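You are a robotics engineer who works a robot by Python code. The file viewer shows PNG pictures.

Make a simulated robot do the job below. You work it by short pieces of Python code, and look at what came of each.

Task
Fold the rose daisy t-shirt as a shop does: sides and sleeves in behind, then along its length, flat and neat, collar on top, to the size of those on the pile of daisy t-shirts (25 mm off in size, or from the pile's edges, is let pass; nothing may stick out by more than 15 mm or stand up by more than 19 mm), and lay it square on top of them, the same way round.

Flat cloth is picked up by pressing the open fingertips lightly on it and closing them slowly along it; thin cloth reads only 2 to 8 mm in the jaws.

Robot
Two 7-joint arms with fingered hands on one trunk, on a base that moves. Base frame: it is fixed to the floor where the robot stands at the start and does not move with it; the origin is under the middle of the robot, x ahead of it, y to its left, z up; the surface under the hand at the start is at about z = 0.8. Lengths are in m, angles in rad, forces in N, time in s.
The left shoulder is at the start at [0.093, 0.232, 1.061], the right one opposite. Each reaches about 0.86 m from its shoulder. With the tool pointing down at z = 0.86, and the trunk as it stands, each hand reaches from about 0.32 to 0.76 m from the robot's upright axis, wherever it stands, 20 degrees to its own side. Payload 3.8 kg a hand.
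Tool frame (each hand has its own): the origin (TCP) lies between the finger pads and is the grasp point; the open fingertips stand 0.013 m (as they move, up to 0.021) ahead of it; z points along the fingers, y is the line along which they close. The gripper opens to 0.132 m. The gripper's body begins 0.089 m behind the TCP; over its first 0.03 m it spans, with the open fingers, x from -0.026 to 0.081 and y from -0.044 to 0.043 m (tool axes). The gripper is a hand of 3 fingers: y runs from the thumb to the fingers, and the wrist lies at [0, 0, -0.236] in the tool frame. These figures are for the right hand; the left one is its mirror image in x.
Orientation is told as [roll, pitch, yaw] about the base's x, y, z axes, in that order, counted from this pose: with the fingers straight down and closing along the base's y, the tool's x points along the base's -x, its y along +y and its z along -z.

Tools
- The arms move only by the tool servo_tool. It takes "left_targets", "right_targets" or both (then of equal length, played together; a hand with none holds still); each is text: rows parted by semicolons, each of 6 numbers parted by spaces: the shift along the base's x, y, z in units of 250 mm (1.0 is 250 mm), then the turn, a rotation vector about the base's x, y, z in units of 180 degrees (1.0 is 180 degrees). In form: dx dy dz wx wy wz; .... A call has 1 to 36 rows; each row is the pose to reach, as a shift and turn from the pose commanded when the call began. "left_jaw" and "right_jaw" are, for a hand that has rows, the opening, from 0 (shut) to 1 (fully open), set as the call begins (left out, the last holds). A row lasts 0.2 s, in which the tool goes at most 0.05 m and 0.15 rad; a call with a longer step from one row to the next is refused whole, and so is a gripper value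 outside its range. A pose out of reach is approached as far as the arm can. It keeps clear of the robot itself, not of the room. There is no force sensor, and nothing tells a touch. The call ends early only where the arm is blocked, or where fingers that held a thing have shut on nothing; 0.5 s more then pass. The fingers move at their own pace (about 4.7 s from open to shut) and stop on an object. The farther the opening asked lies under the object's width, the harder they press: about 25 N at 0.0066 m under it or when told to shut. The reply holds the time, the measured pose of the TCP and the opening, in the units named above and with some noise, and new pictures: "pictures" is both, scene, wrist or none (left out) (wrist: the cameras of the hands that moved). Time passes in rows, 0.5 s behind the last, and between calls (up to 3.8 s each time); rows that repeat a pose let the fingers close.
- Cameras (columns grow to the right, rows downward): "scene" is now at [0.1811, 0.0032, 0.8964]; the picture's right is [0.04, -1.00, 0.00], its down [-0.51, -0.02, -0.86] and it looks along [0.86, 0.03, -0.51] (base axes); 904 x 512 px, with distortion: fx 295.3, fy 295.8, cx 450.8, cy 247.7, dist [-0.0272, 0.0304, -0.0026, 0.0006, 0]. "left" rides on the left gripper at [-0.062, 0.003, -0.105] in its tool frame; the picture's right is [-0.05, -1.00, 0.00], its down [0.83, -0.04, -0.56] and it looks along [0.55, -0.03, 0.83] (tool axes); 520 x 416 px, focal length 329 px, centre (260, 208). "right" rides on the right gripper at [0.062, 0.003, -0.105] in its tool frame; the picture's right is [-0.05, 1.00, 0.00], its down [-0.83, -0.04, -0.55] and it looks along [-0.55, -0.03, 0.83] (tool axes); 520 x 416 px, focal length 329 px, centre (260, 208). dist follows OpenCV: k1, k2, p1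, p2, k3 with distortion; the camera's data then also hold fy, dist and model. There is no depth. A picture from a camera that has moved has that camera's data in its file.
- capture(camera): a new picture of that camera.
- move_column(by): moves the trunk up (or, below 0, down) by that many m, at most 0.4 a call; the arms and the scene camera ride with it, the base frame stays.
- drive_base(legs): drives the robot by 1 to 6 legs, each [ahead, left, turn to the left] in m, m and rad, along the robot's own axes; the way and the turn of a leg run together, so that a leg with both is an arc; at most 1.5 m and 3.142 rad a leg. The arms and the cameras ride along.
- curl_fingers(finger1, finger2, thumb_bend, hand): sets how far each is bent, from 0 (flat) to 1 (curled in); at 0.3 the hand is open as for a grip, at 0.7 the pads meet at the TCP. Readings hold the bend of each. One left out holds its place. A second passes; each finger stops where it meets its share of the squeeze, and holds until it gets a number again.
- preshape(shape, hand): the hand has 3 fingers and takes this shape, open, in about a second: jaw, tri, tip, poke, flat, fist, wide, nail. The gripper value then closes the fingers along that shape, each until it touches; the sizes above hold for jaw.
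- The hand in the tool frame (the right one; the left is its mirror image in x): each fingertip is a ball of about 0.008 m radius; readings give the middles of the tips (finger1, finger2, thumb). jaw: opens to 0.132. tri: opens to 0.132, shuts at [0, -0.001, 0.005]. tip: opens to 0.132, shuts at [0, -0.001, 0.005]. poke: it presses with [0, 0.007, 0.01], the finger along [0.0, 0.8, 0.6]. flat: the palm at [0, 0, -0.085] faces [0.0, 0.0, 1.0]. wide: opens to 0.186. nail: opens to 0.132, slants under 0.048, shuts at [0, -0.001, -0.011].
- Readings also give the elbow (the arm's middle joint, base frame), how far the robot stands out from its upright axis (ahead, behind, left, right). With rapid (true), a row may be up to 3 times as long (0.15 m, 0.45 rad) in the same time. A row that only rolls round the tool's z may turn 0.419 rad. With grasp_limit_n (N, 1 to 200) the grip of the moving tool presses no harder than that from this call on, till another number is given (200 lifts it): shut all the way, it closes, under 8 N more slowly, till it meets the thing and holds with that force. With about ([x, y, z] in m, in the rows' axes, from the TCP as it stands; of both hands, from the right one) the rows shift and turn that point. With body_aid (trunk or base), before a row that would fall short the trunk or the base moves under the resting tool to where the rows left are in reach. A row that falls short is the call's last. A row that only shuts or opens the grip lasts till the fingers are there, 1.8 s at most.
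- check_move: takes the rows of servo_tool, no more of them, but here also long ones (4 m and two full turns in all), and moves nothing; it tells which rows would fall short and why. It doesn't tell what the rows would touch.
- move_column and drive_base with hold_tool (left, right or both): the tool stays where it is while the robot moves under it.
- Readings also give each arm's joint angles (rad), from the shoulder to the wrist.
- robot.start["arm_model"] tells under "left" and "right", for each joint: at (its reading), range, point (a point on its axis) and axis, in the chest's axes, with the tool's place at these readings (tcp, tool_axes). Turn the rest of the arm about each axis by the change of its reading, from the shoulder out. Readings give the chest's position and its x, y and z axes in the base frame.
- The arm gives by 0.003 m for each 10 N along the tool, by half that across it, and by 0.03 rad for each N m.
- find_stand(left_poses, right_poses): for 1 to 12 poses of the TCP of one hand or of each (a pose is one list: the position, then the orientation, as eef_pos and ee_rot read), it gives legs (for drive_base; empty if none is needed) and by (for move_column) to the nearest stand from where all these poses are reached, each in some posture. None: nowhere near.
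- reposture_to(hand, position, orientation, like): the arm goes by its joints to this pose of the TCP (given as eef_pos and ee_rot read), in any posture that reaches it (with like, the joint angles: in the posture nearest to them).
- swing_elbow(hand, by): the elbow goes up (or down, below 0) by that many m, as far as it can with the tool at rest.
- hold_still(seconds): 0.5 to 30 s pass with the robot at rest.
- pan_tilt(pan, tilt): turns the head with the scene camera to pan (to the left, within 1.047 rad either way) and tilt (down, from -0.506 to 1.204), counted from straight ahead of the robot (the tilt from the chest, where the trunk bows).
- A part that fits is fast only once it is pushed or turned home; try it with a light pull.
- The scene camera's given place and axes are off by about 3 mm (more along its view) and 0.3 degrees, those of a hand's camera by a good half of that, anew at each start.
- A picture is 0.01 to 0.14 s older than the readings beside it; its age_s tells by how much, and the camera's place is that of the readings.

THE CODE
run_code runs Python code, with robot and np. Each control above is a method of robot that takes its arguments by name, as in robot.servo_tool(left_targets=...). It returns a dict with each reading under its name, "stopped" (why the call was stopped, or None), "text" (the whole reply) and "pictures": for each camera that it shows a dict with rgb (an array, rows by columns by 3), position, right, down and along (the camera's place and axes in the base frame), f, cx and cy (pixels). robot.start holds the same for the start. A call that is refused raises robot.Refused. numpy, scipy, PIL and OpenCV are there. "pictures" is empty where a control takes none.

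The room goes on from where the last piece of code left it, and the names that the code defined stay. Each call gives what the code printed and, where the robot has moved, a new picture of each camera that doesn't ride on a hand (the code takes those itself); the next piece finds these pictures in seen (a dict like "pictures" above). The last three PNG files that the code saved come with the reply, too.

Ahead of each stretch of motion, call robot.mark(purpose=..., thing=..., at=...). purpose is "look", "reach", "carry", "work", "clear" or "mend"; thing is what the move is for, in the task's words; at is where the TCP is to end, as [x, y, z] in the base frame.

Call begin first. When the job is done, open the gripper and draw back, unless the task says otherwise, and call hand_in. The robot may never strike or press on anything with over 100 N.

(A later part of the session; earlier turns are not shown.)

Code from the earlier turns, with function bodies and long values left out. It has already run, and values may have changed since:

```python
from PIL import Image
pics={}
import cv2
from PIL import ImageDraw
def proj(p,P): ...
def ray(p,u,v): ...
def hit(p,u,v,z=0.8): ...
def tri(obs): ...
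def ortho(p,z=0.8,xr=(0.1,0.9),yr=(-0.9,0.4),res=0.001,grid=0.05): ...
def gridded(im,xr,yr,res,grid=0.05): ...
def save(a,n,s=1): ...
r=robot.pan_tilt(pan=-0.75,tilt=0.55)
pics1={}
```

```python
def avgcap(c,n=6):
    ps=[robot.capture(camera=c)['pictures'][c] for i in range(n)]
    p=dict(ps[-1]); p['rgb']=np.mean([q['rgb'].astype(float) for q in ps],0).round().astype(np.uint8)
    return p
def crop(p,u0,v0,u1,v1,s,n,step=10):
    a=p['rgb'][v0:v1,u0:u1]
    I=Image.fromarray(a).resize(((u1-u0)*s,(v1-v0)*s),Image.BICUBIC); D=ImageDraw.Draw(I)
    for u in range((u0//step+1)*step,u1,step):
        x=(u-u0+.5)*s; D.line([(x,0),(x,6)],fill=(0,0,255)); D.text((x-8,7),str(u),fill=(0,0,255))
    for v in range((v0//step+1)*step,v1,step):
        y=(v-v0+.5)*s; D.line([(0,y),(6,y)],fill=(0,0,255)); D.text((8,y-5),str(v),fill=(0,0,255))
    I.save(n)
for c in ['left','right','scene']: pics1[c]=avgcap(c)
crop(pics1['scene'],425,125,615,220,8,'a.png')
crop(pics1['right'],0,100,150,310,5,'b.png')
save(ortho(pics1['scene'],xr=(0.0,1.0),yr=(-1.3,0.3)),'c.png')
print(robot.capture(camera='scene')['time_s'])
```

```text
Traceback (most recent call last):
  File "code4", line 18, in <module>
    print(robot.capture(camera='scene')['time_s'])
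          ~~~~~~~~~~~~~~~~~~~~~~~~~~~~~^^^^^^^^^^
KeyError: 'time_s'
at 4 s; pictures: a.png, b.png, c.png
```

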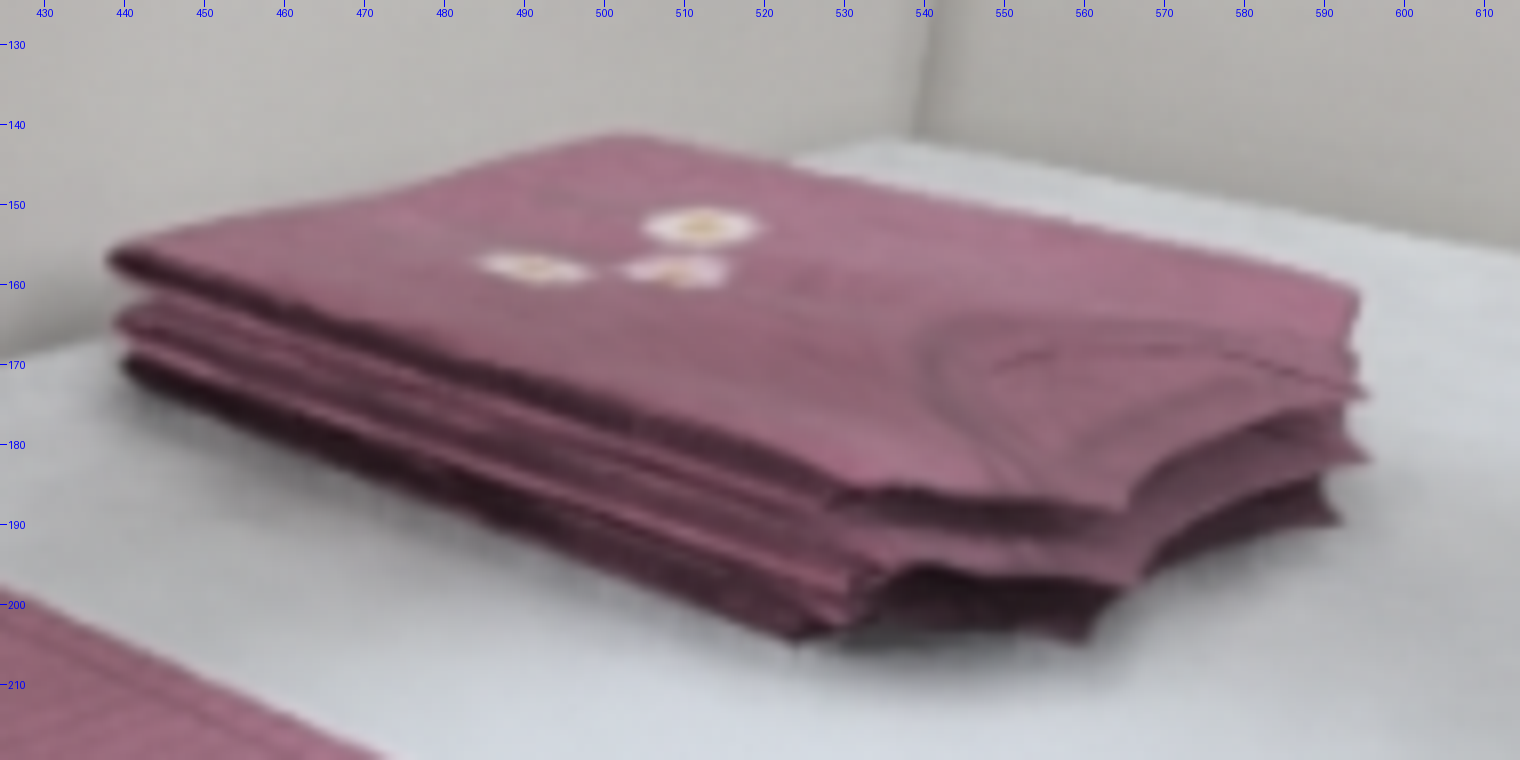

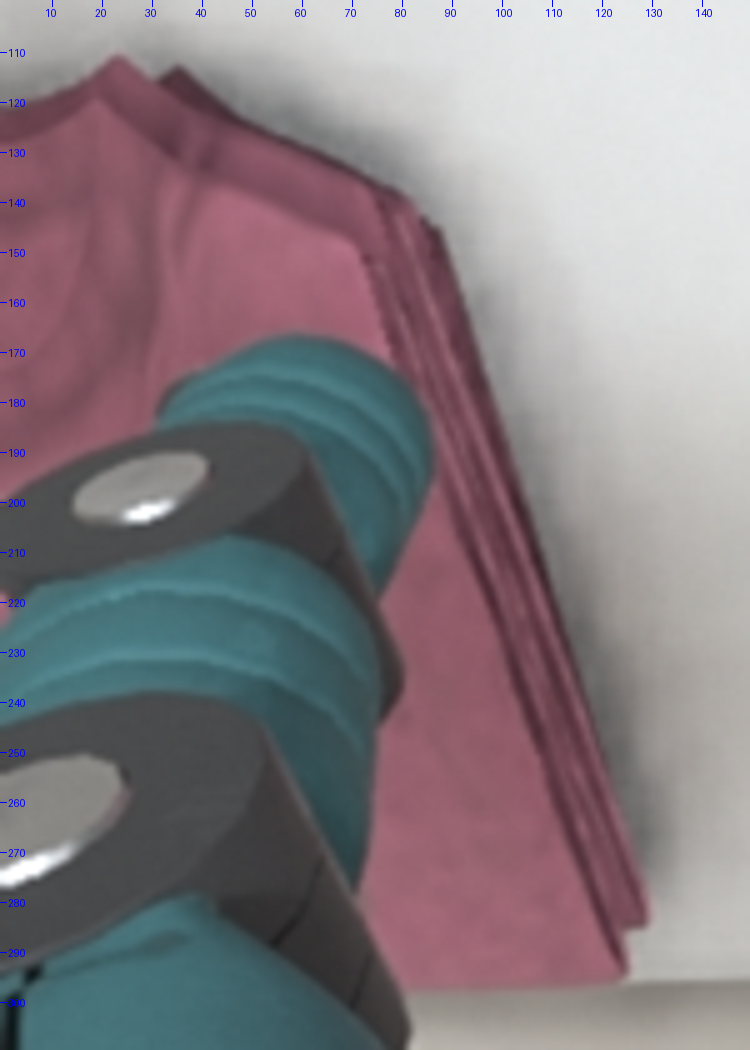

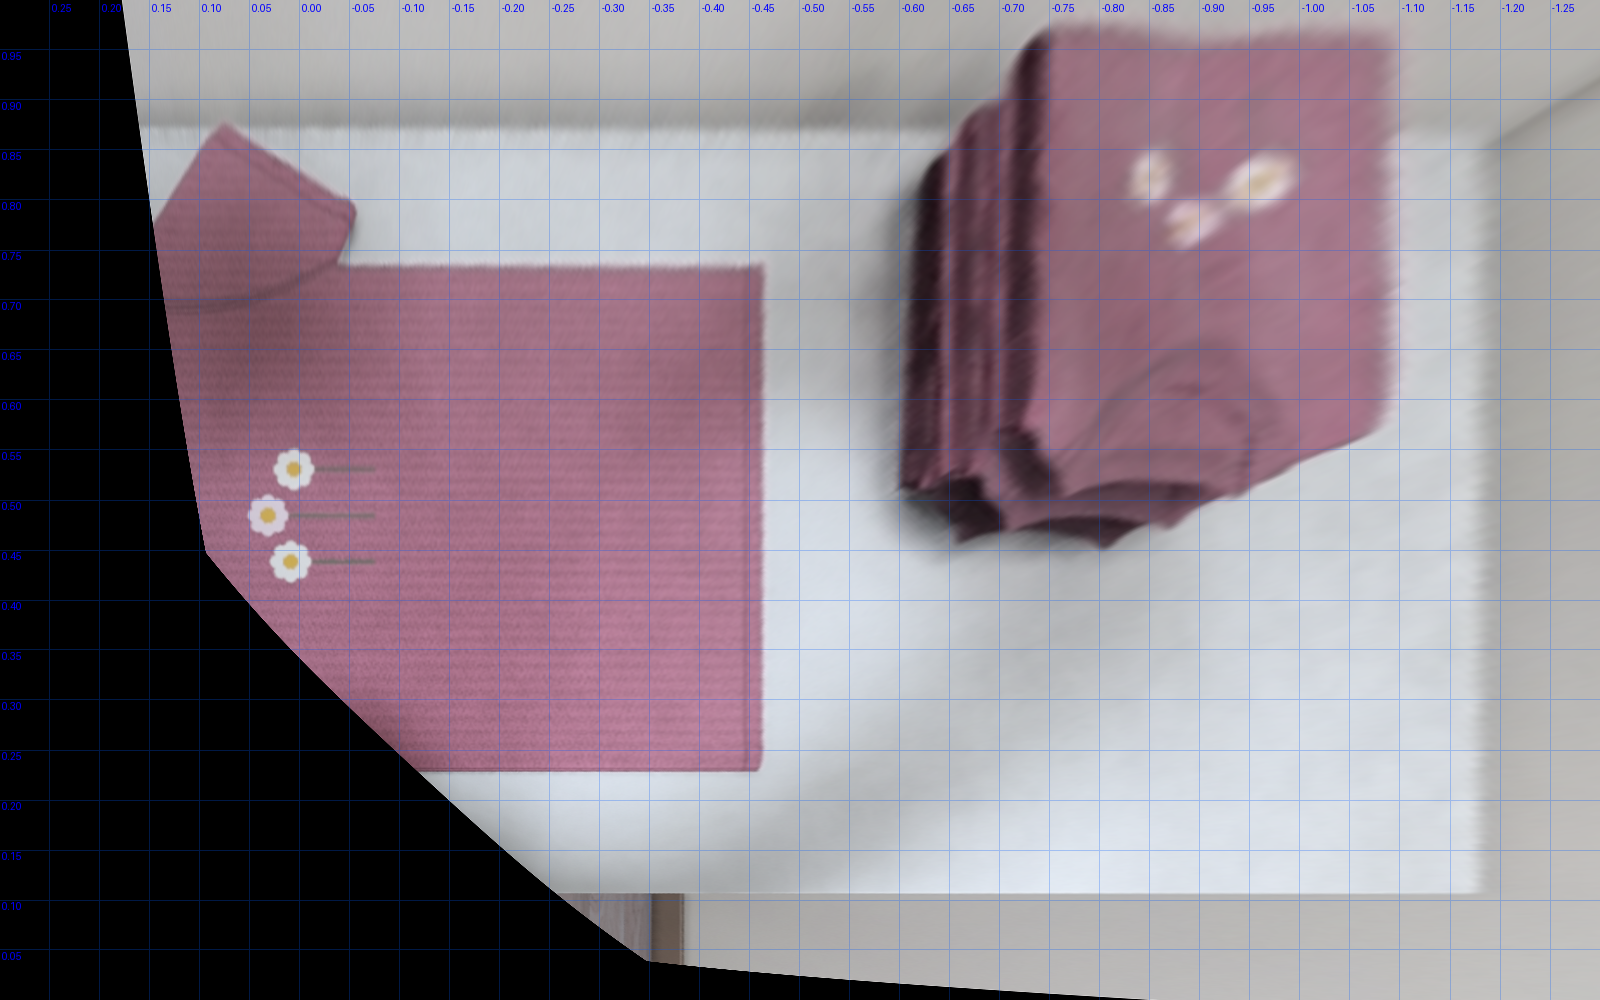

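```python
S,Rr,L=pics1['scene'],pics1['right'],pics1['left']
print('collar tip',tri([(S,565,188),(Rr,19,119)]))
print('shoulder',tri([(S,530,185.5),(Rr,71,148)]))
print('fold corner',tri([(S,438,156.5),(Rr,124.5,295)]))
print('bottom collar tip',tri([(S,560.5,205),(Rr,35,113)]))
print('hem far',tri([(S,416,194.5),(Rr,196.5,245),(pics['right'],181.5,300)]))
print('daisy',tri([(S,190.5,415),(Rr,485,74)]),tri([(S,151.5,397.5),(Rr,490.5,105.5)]))
print('wall corner',hit(S,539,142,0.8), 'skirting',hit(S,746,414,0),hit(S,903,497,0))
save(ortho(S,z=0.85,xr=(0.35,0.95),yr=(-1.05,-0.45),res=0.0006),'a.png')
save(ortho(L,z=0.803,xr=(0.0,0.6),yr=(-0.5,0.6)),'b.png')
save(ortho(Rr,z=0.803,xr=(0.25,0.95),yr=(-0.8,0.3)),'c.png')
```

```text
collar tip (array([ 0.44625483, -0.64271439,  0.84696696]), [np.float64(0.0004), np.float64(0.0004)])
shoulder (array([ 0.49026871, -0.58019292,  0.85582444]), [np.float64(0.0022), np.float64(0.0022)])
fold corner (array([ 0.79610746, -0.5899081 ,  0.85572735]), [np.float64(0.0005), np.float64(0.0005)])
bottom collar tip (array([ 0.45021934, -0.64547174,  0.80638846]), [np.float64(0.0002), np.float64(0.0002)])
hem far (array([ 0.71325734, -0.44528011,  0.81024801]), [np.float64(0.0037), np.float64(0.0033), np.float64(0.0014)])
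daisy (array([0.42432622, 0.00584787, 0.81539366]), [np.float64(0.0007), np.float64(0.0007)]) (array([0.46935343, 0.02886752, 0.8137268 ]), [np.float64(0.0014), np.float64(0.0014)])
wall corner [ 0.85191233 -1.18538676  0.8       ] skirting [-0.102884  -1.2381395  0.       ] [-0.36730857 -1.25535304  0.        ]
at 4 s; pictures: a.png, b.png, c.png
```

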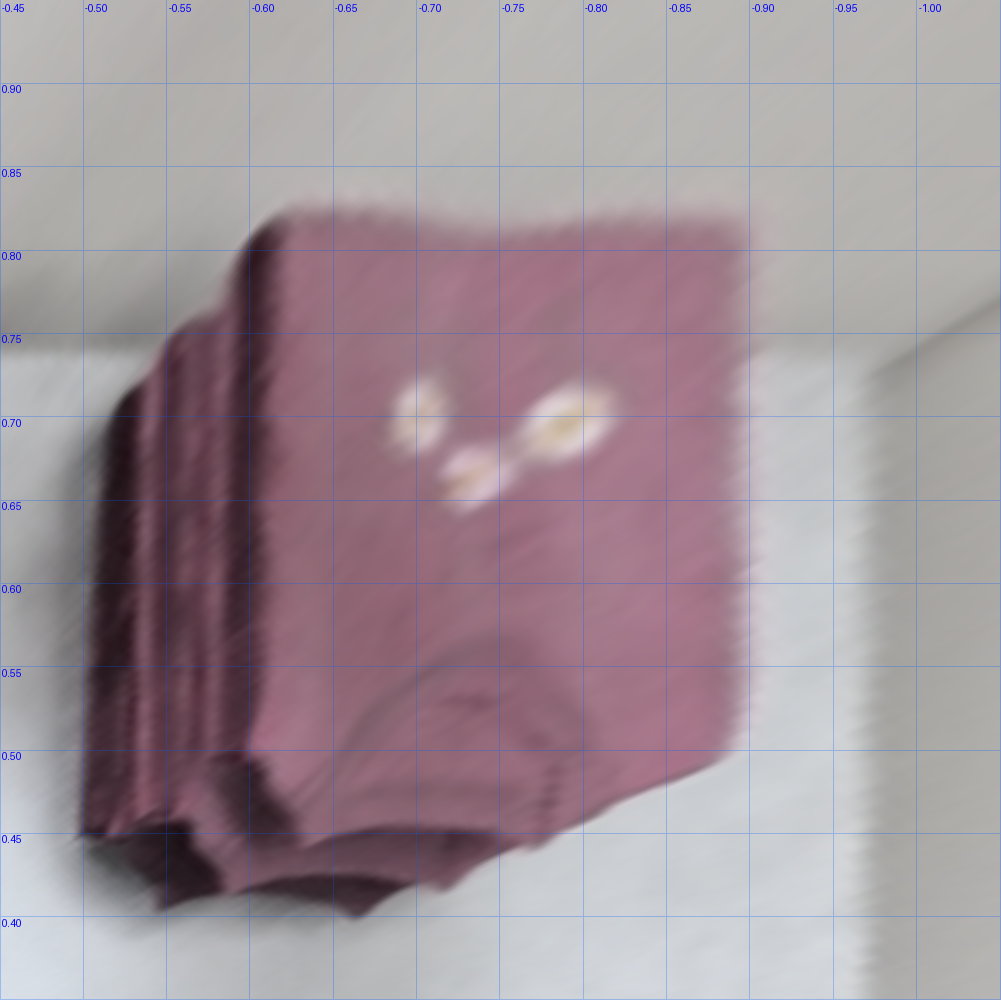

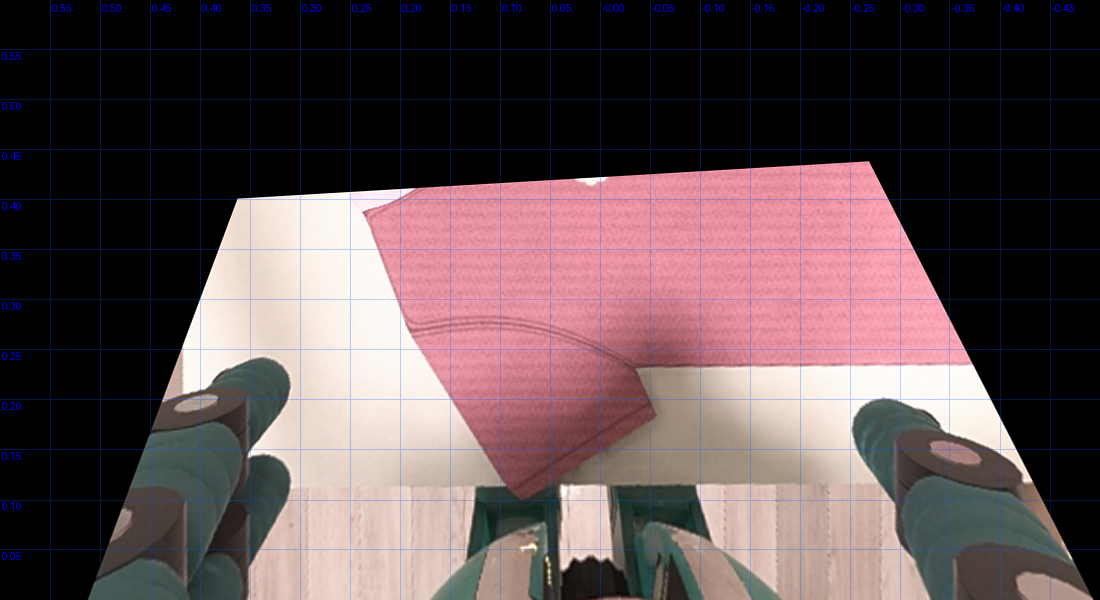

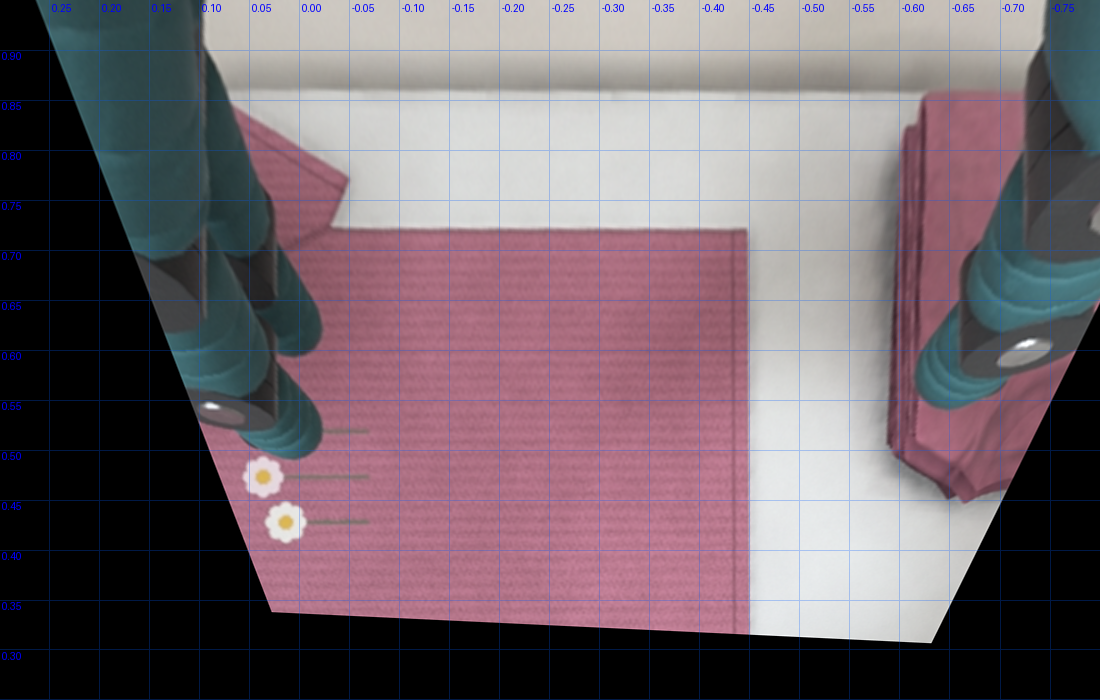

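```python
from scipy.spatial.transform import Rotation as Rot, Slerp
R0=np.array([[-1,0,0],[0,1,0],[0,0,-1.]])
def Rrpy(e): return Rot.from_euler('xyz',e).as_matrix()@R0
def ori(yaw,tilt=0,roll=0):
    # yaw first, then tilt (deg; + = fingers point forward, about base y), then roll about base x
    return Rot.from_euler('x',roll,degrees=True).as_matrix()@Rot.from_euler('y',-tilt,degrees=True).as_matrix()@Rot.from_euler('z',yaw,degrees=True).as_matrix()@R0
def rpy(R): return Rot.from_matrix(R@R0.T).as_euler('xyz')
last=r
cmd={h:(np.array(r[h+'_eef_pos']),Rrpy(r[h+'_ee_rot'])) for h in('left','right')}
def sync(r):
    for h in('left','right'): cmd[h]=(np.array(r[h+'_eef_pos']),Rrpy(r[h+'_ee_rot']))
def rows(h,poses):
    p0,Q0=cmd[h]; out=[]
    for p,Q in poses:
        w=Rot.from_matrix(Q@Q0.T).as_rotvec()/np.pi
        out.append(' '.join(f'{v:.5f}' for v in list((np.array(p)-p0)/0.25)+list(w)))
    return '; '.join(out)
def ease(n):
    t=np.arange(1,n+1)/n
    return 0.5*t+0.5*(t*t*(3-2*t))
def line(a,b,n,e=True):
    s=Slerp([0,1],Rot.from_matrix([a[1],b[1]])); T=ease(n) if e else np.arange(1,n+1)/n
    return [(np.array(a[0])*(1-t)+np.array(b[0])*t,s(min(t,1)).as_matrix()) for t in T]
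def brief(r):
    print('t',r.get('time_s'),'stopped',r['stopped'],'chest',r['chest position'],'base',r['robot x, y, heading'])
    for h in('left','right'):
        print(h,'pos',r[h+'_eef_pos'],'err mm',((np.array(r[h+'_eef_pos'])-cmd[h][0])*1000).round(1),'rot err',Rot.from_matrix(Rrpy(r[h+'_ee_rot'])@cmd[h][1].T).as_rotvec().round(3),'w',r[h+'_width'],'bend',r[h+'_bend'])
        print('    tips',r[h+'_fingertips'],'q',r[h+'_joint angles'],'elbow',r[h+'_elbow'])
def go(L=None,R=None,lj=None,rj=None,quiet=False,**kw):
    global last
    a=dict(kw)
    if L: a['left_targets']=rows('left',L)
    if R: a['right_targets']=rows('right',R)
    if lj is not None: a['left_jaw']=lj
    if rj is not None: a['right_jaw']=rj
    r=robot.servo_tool(**a); last=r
    if L: cmd['left']=(np.array(L[-1][0],float),L[-1][1])
    if R: cmd['right']=(np.array(R[-1][0],float),R[-1][1])
    if not quiet: brief(r)
    if r['stopped']: print(r['text'])
    return r
def chk(L=None,R=None):
    a={}
    if L: a['left_targets']=rows('left',L)
    if R: a['right_targets']=rows('right',R)
    print(robot.check_move(**a)['text'])
def shots(n=3):
    return {c:avgcap(c,n) for c in('left','right','scene')}
def both(P,name='hands.png',s=1.6):
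    save(np.hstack([P['left']['rgb'],P['right']['rgb']]),name,s)
way=[(0.335,0.90,0),(0.335,0.82,0),(0.345,1.08,25),(0.35,1.36,45),(0.48,1.22,45),(0.61,1.08,45),(0.46,0.95,35),(0.32,0.825,25)]
chk([((x,0.186,z),ori(90,t)) for x,z,t in way],[((x,-0.43,z),ori(90,t)) for x,z,t in way])
```

```text
every row is in reach
left fingertips at the last pose, as now bent (base frame): [[0.255, 0.198, 0.789], [0.255, 0.174, 0.789], [0.389, 0.186, 0.854]]
right fingertips at the last pose, as now bent (base frame): [[0.255, -0.442, 0.79], [0.255, -0.418, 0.79], [0.389, -0.43, 0.854]]
at 4 s; pictures: scene
```

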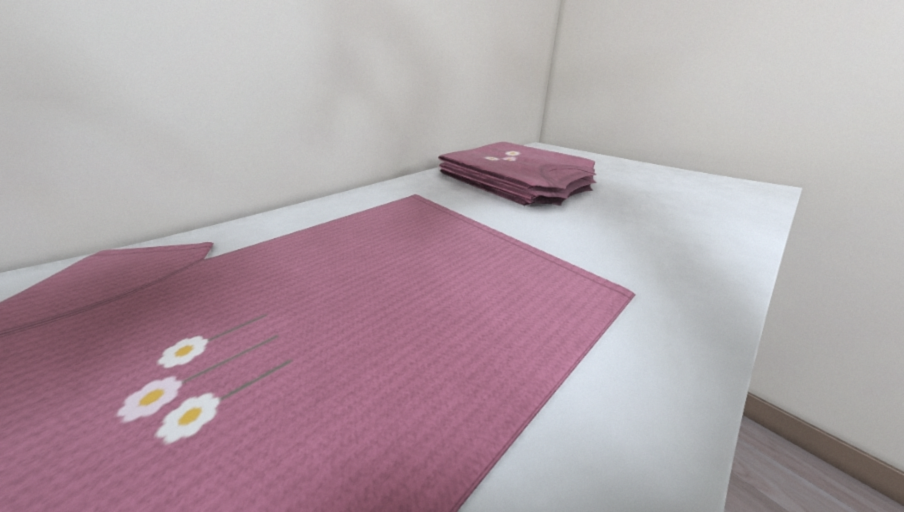

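```python
robot.mark(purpose="reach",thing="rose daisy t-shirt, near fold line at shoulder and hem",at=[0.335,0.186,0.82])
robot.pan_tilt(pan=-0.2,tilt=0.68)
r=go(line(cmd['left'],((0.335,0.186,0.88),ori(90)),14),line(cmd['right'],((0.335,-0.43,0.88),ori(90)),14),lj=0.42,rj=0.42)
P2=shots(); both(P2)
save(ortho(P2['left'],z=0.803,xr=(0.1,0.6),yr=(-0.2,0.3),res=0.0007),'a.png')
save(ortho(P2['right'],z=0.803,xr=(0.1,0.6),yr=(-0.55,-0.05),res=0.0007),'b.png')
```

```text
t 8.4 stopped None chest [-0.0186, -0.0002, 1.1841] base [-0.0008, 0.0024, 0.003]
left pos [0.3348, 0.1863, 0.8808] err mm [-0.2  0.3  0.8] rot err [0. 0. 0.] w 0.055 bend [0.53, 0.53, 0.53]
    tips [[-0.0122, 0.0358, 0.0048], [0.0114, 0.0352, 0.0046], [0.0001, -0.036, 0.0036]] q [1.365, 1.152, -1.419, 2.236, -1.738, 1.333, 1.391] elbow [0.2541, 0.4651, 1.192]
right pos [0.3346, -0.4299, 0.8802] err mm [-0.4  0.1  0.2] rot err [ 0.    -0.002  0.   ] w 0.055 bend [0.54, 0.54, 0.53]
    tips [[0.012, 0.0352, 0.0057], [-0.0121, 0.0352, 0.0057], [-0.0002, -0.0371, 0.0037]] q [-0.963, 2.246, 0.532, 1.922, 1.866, -0.808, -2.669] elbow [0.1238, -0.506, 1.3149]
at 8 s; pictures: scene, hands.png, a.png, b.png
```

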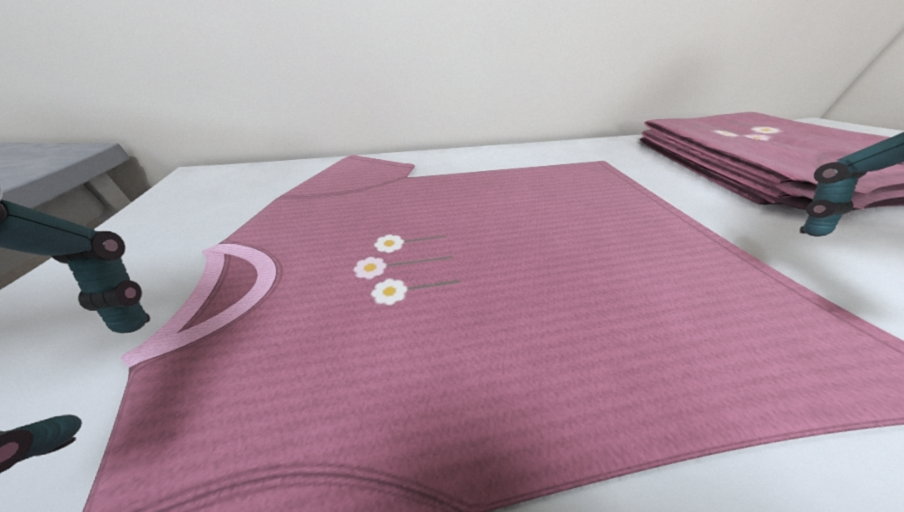

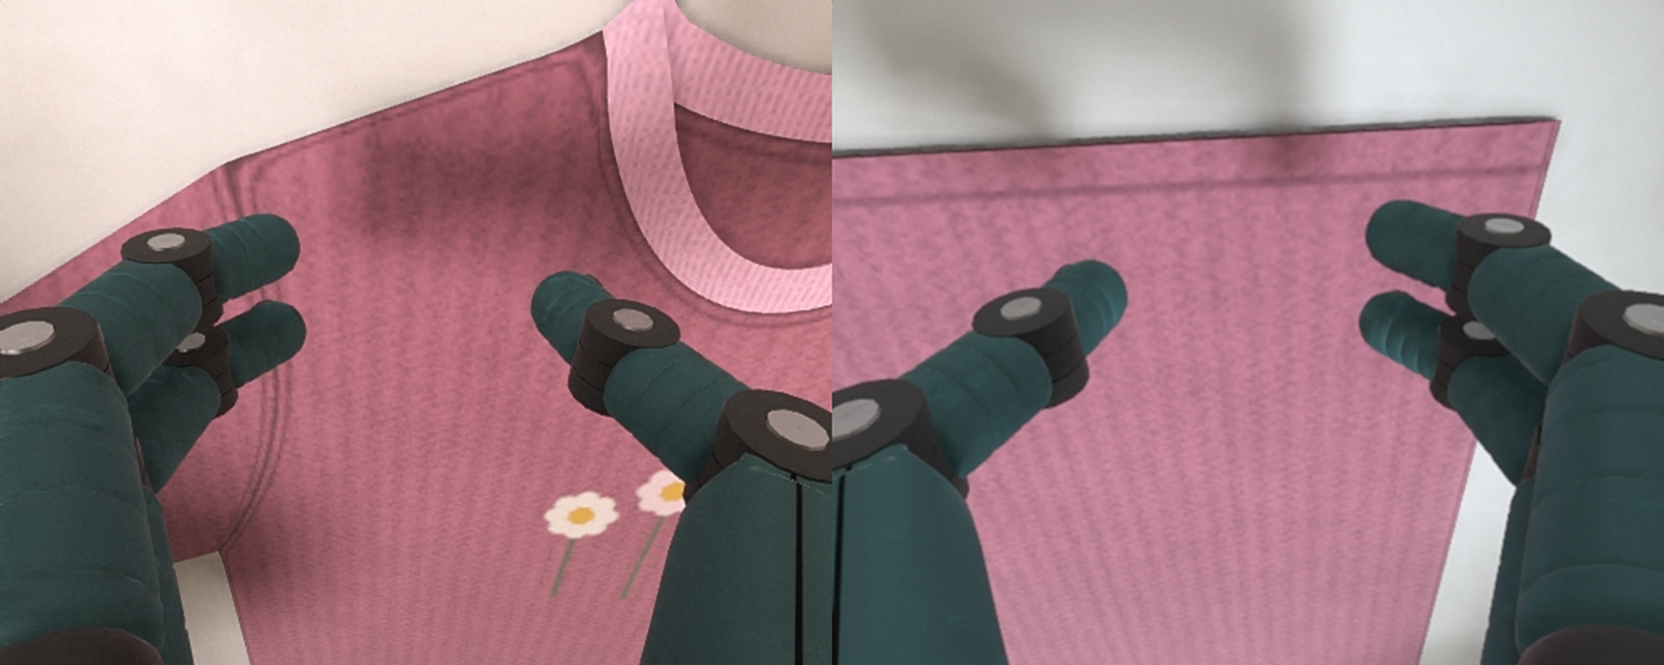

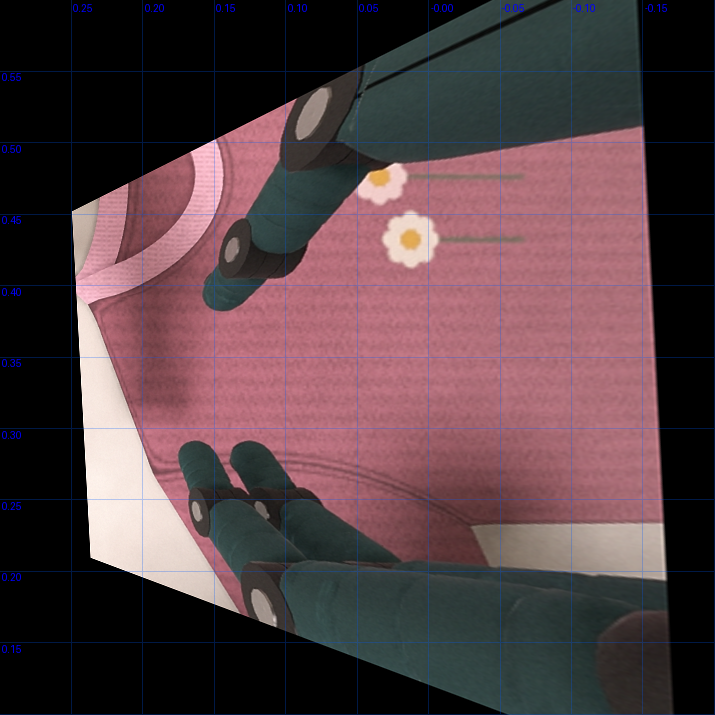

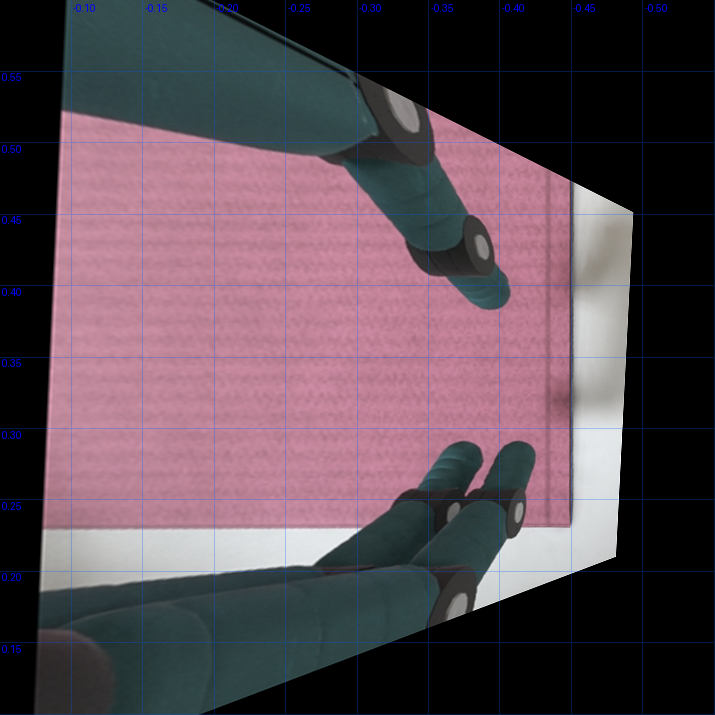

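```python
L2,R2,S2=P2['left'],P2['right'],P2['scene']
print('armpit',tri([(L2,221/1.6,551/1.6),(pics['left'],320,193.5),(L,306,147.5)]))
print('neck',tri([(L2,603/1.6,31/1.6),(pics['left'],52.5,32.5),(L,108,19)]))
print('daisy',tri([(L2,581/1.6,515/1.6),(Rr,485,74)]),tri([(L2,581/1.6,515/1.6),(pics['scene'],459,193.5)]))
print('hem corner',tri([(R2,(1560-832)/1.6,121/1.6),(S,635,294.5)]))
crop(R2,330,50,470,130,8,'a.png')
crop(L2,340,0,520,120,7,'b.png')
```

```text
armpit (array([ 0.22986217, -0.03811498,  0.79802255]), [np.float64(0.0014), np.float64(0.002), np.float64(0.0011)])
neck (array([0.38813249, 0.2372926 , 0.79790886]), [np.float64(0.0015), np.float64(0.0014), np.float64(0.0003)])
daisy (array([0.42980153, 0.01500893, 0.80375859]), [np.float64(0.0023), np.float64(0.0023)]) (array([0.43615819, 0.00626508, 0.80075227]), [np.float64(0.0028), np.float64(0.0028)])
hem corner (array([ 0.22954737, -0.44902641,  0.80357756]), [np.float64(0.0018), np.float64(0.0018)])
at 8 s; pictures: a.png, b.png
```

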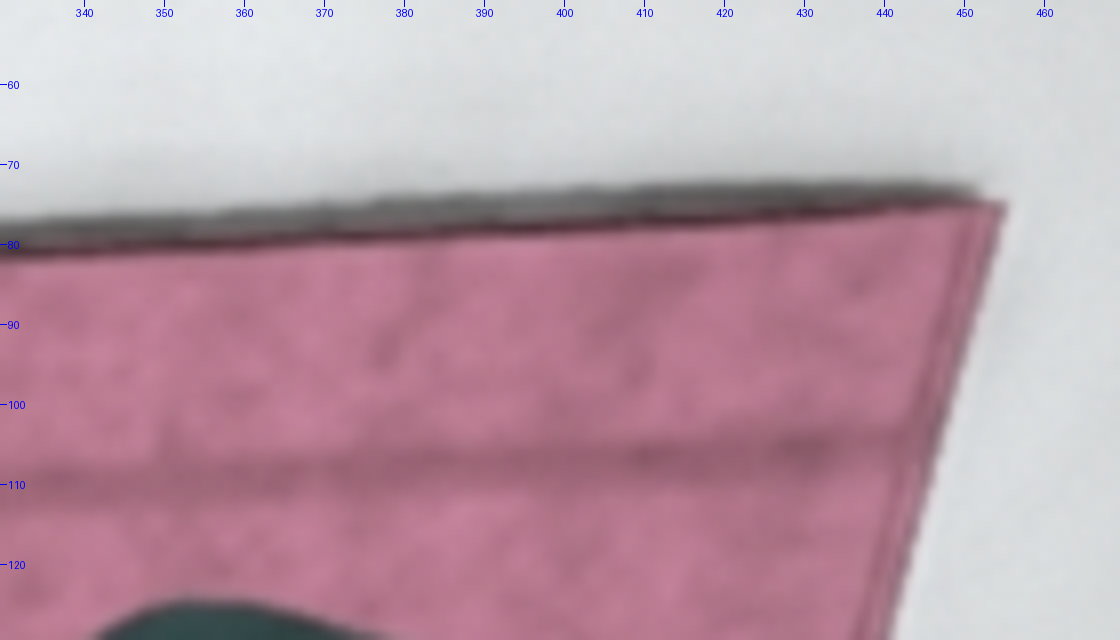

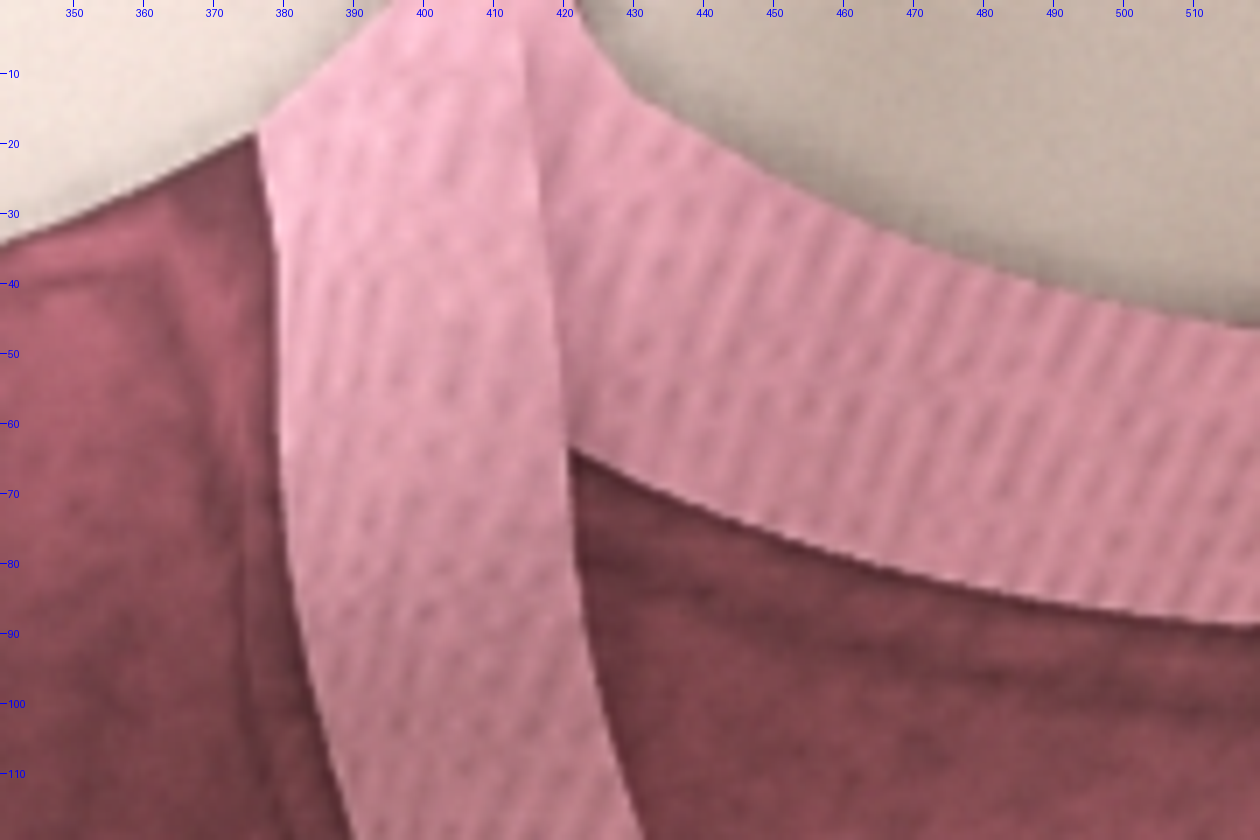

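```python
def tz(r,h): return np.array(r[h+'_fingertips'])[:,2].mean()
r=go(line(cmd['left'],((0.335,0.186,0.817),ori(90)),5),line(cmd['right'],((0.335,-0.43,0.817),ori(90)),5))
P3=shots(); both(P3)
```

```text
t 10.1 stopped None chest [-0.0185, -0.0, 1.1841] base [-0.0008, 0.0024, 0.003]
left pos [0.3346, 0.1863, 0.8175] err mm [-0.4  0.3  0.5] rot err [ 0.002 -0.    -0.004] w 0.055 bend [0.53, 0.53, 0.53]
    tips [[-0.0122, 0.0358, 0.0048], [0.0114, 0.0352, 0.0046], [0.0001, -0.036, 0.0036]] q [1.25, 1.079, -1.48, 2.157, -1.895, 1.269, 1.391] elbow [0.2569, 0.4579, 1.1521]
right pos [0.3346, -0.4302, 0.818] err mm [-0.4 -0.2  1. ] rot err [0.002 0.    0.003] w 0.0552 bend [0.53, 0.54, 0.53]
    tips [[0.012, 0.0352, 0.0057], [-0.0121, 0.0352, 0.0057], [-0.0002, -0.0371, 0.0037]] q [-1.175, 2.398, 0.527, 1.838, 1.885, -0.588, -2.665] elbow [0.1679, -0.485, 1.297]
at 10 s; pictures: scene, hands.png
```

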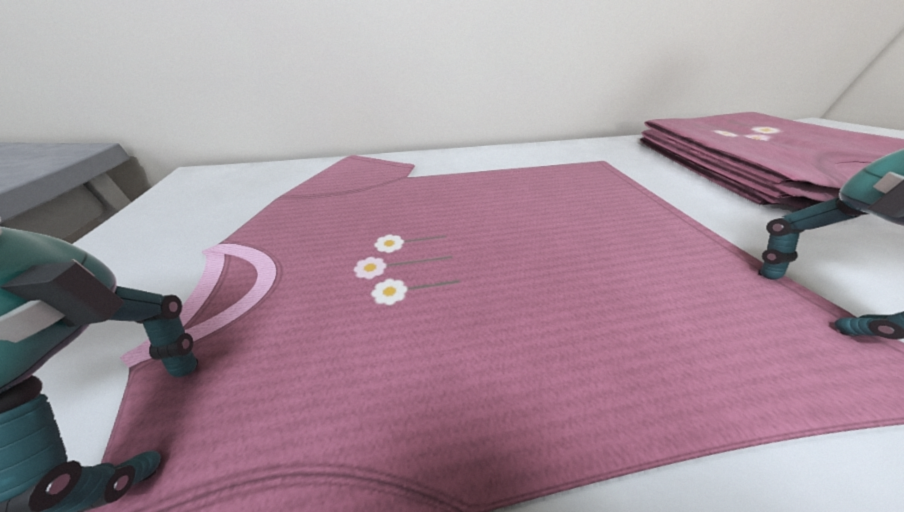

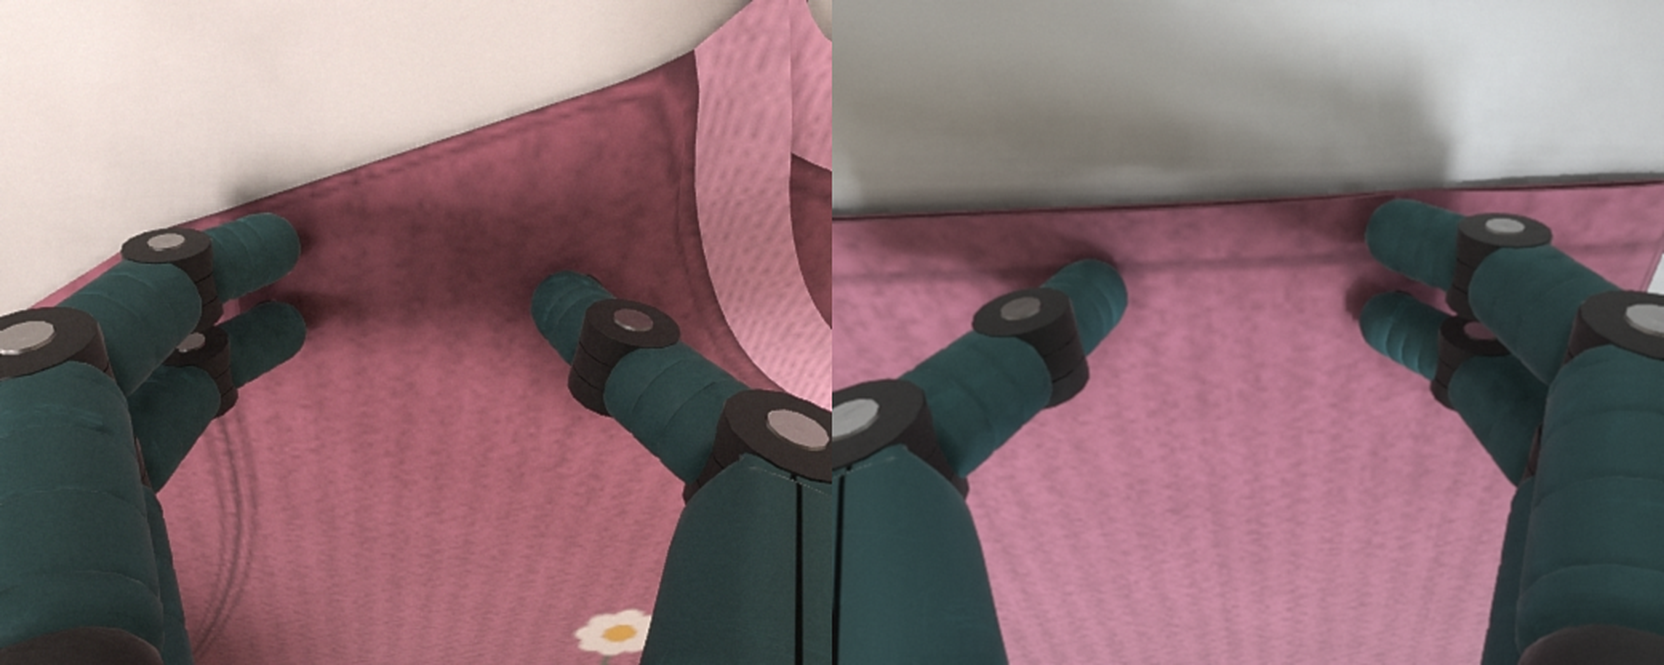

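```python
r=go([((0.335,0.186,0.814),ori(90))],[((0.335,-0.43,0.814),ori(90))])
P3=shots(); both(P3)
```

```text
t 10.7 stopped None chest [-0.019, 0.0003, 1.1842] base [-0.0008, 0.0024, 0.003]
left pos [0.3345, 0.1866, 0.8148] err mm [-0.5  0.6  0.8] rot err [ 0.     0.    -0.004] w 0.055 bend [0.53, 0.53, 0.53]
    tips [[-0.0122, 0.0358, 0.0048], [0.0114, 0.0352, 0.0046], [0.0001, -0.036, 0.0036]] q [1.243, 1.075, -1.482, 2.152, -1.901, 1.264, 1.389] elbow [0.2571, 0.4568, 1.15]
right pos [0.3349, -0.4298, 0.8172] err mm [-0.1  0.2  3.2] rot err [-0.     0.001  0.003] w 0.0557 bend [0.53, 0.53, 0.53]
    tips [[0.0124, 0.0363, 0.0053], [-0.0119, 0.0362, 0.0051], [-0.0002, -0.0371, 0.0037]] q [-1.169, 2.41, 0.513, 1.833, 1.901, -0.578, -2.674] elbow [0.171, -0.4829, 1.2979]
at 11 s; pictures: scene, hands.png
```

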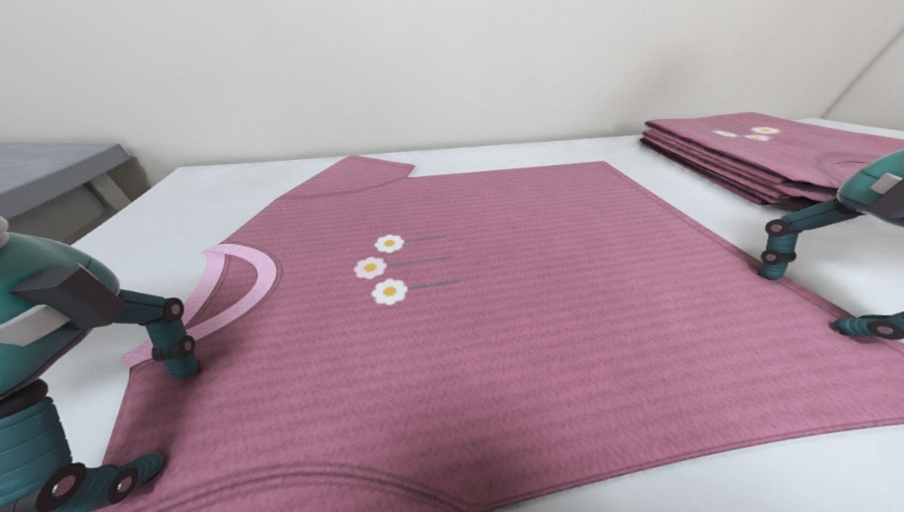

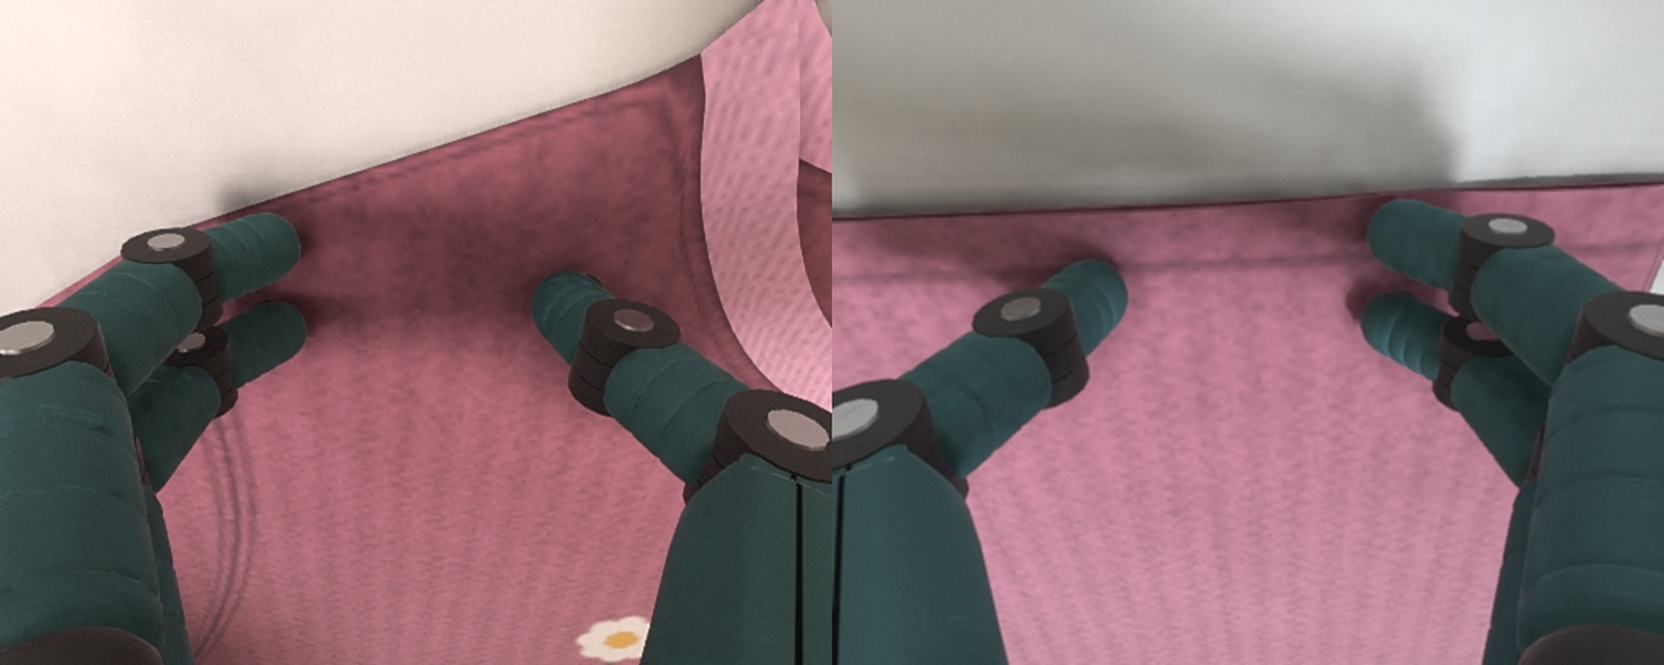

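```python
r=go([((0.335,0.186,0.8105),ori(90,-1.0))],[((0.335,-0.43,0.8135),ori(90,-1.3))])
```

```text
t 11.3 stopped None chest [-0.0194, 0.0004, 1.184] base [-0.0008, 0.0024, 0.003]
left pos [0.3346, 0.1865, 0.8136] err mm [-0.4  0.5  3.1] rot err [ 0.002 -0.008 -0.002] w 0.0554 bend [0.53, 0.53, 0.53]
    tips [[-0.0121, 0.0359, 0.0046], [0.0124, 0.0365, 0.0048], [0.0001, -0.036, 0.0036]] q [1.243, 1.07, -1.482, 2.14, -1.888, 1.265, 1.379] elbow [0.258, 0.4562, 1.1501]
right pos [0.3354, -0.4297, 0.8174] err mm [0.4 0.3 3.9] rot err [ 0.002 -0.005  0.004] w 0.0552 bend [0.53, 0.53, 0.53]
    tips [[0.0124, 0.0358, 0.0064], [-0.0119, 0.0362, 0.0051], [-0.0004, -0.036, 0.0046]] q [-1.168, 2.428, 0.506, 1.815, 1.95, -0.586, -2.71] elbow [0.1749, -0.479, 1.2979]
at 11 s; pictures: scene
```

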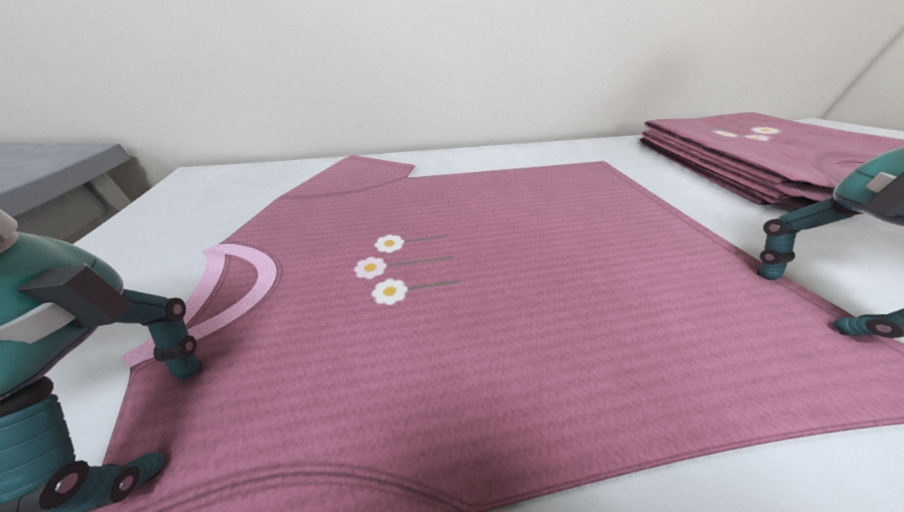

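```python
r=go([cmd['left']]*2,[cmd['right']]*2,lj=0,rj=0)
P4=shots(); both(P4)
crop(P4['right'],160,70,360,220,6,'a.png')
crop(P4['left'],160,70,360,220,6,'b.png')
```

```text
t 15.6 stopped None chest [-0.0192, 0.0002, 1.1838] base [-0.0008, 0.0024, 0.003]
left pos [0.3351, 0.186, 0.8141] err mm [0.1 0.  3.6] rot err [-0.    -0.007 -0.004] w 0.0022 bend [0.71, 0.71, 0.67]
    tips [[-0.0124, 0.0051, 0.0053], [0.0124, 0.0053, 0.0054], [-0.0005, -0.0136, 0.0029]] q [1.244, 1.07, -1.48, 2.138, -1.885, 1.265, 1.375] elbow [0.258, 0.4562, 1.1501]
right pos [0.335, -0.4292, 0.8172] err mm [0.  0.8 3.7] rot err [ 0.004 -0.005  0.005] w 0.0026 bend [0.72, 0.72, 0.67]
    tips [[0.0123, 0.0036, 0.0032], [-0.0126, 0.0024, 0.0049], [-0.0001, -0.0116, 0.0026]] q [-1.164, 2.428, 0.504, 1.819, 1.95, -0.585, -2.712] elbow [0.1749, -0.479, 1.2979]
at 16 s; pictures: scene, hands.png, a.png, b.png
```

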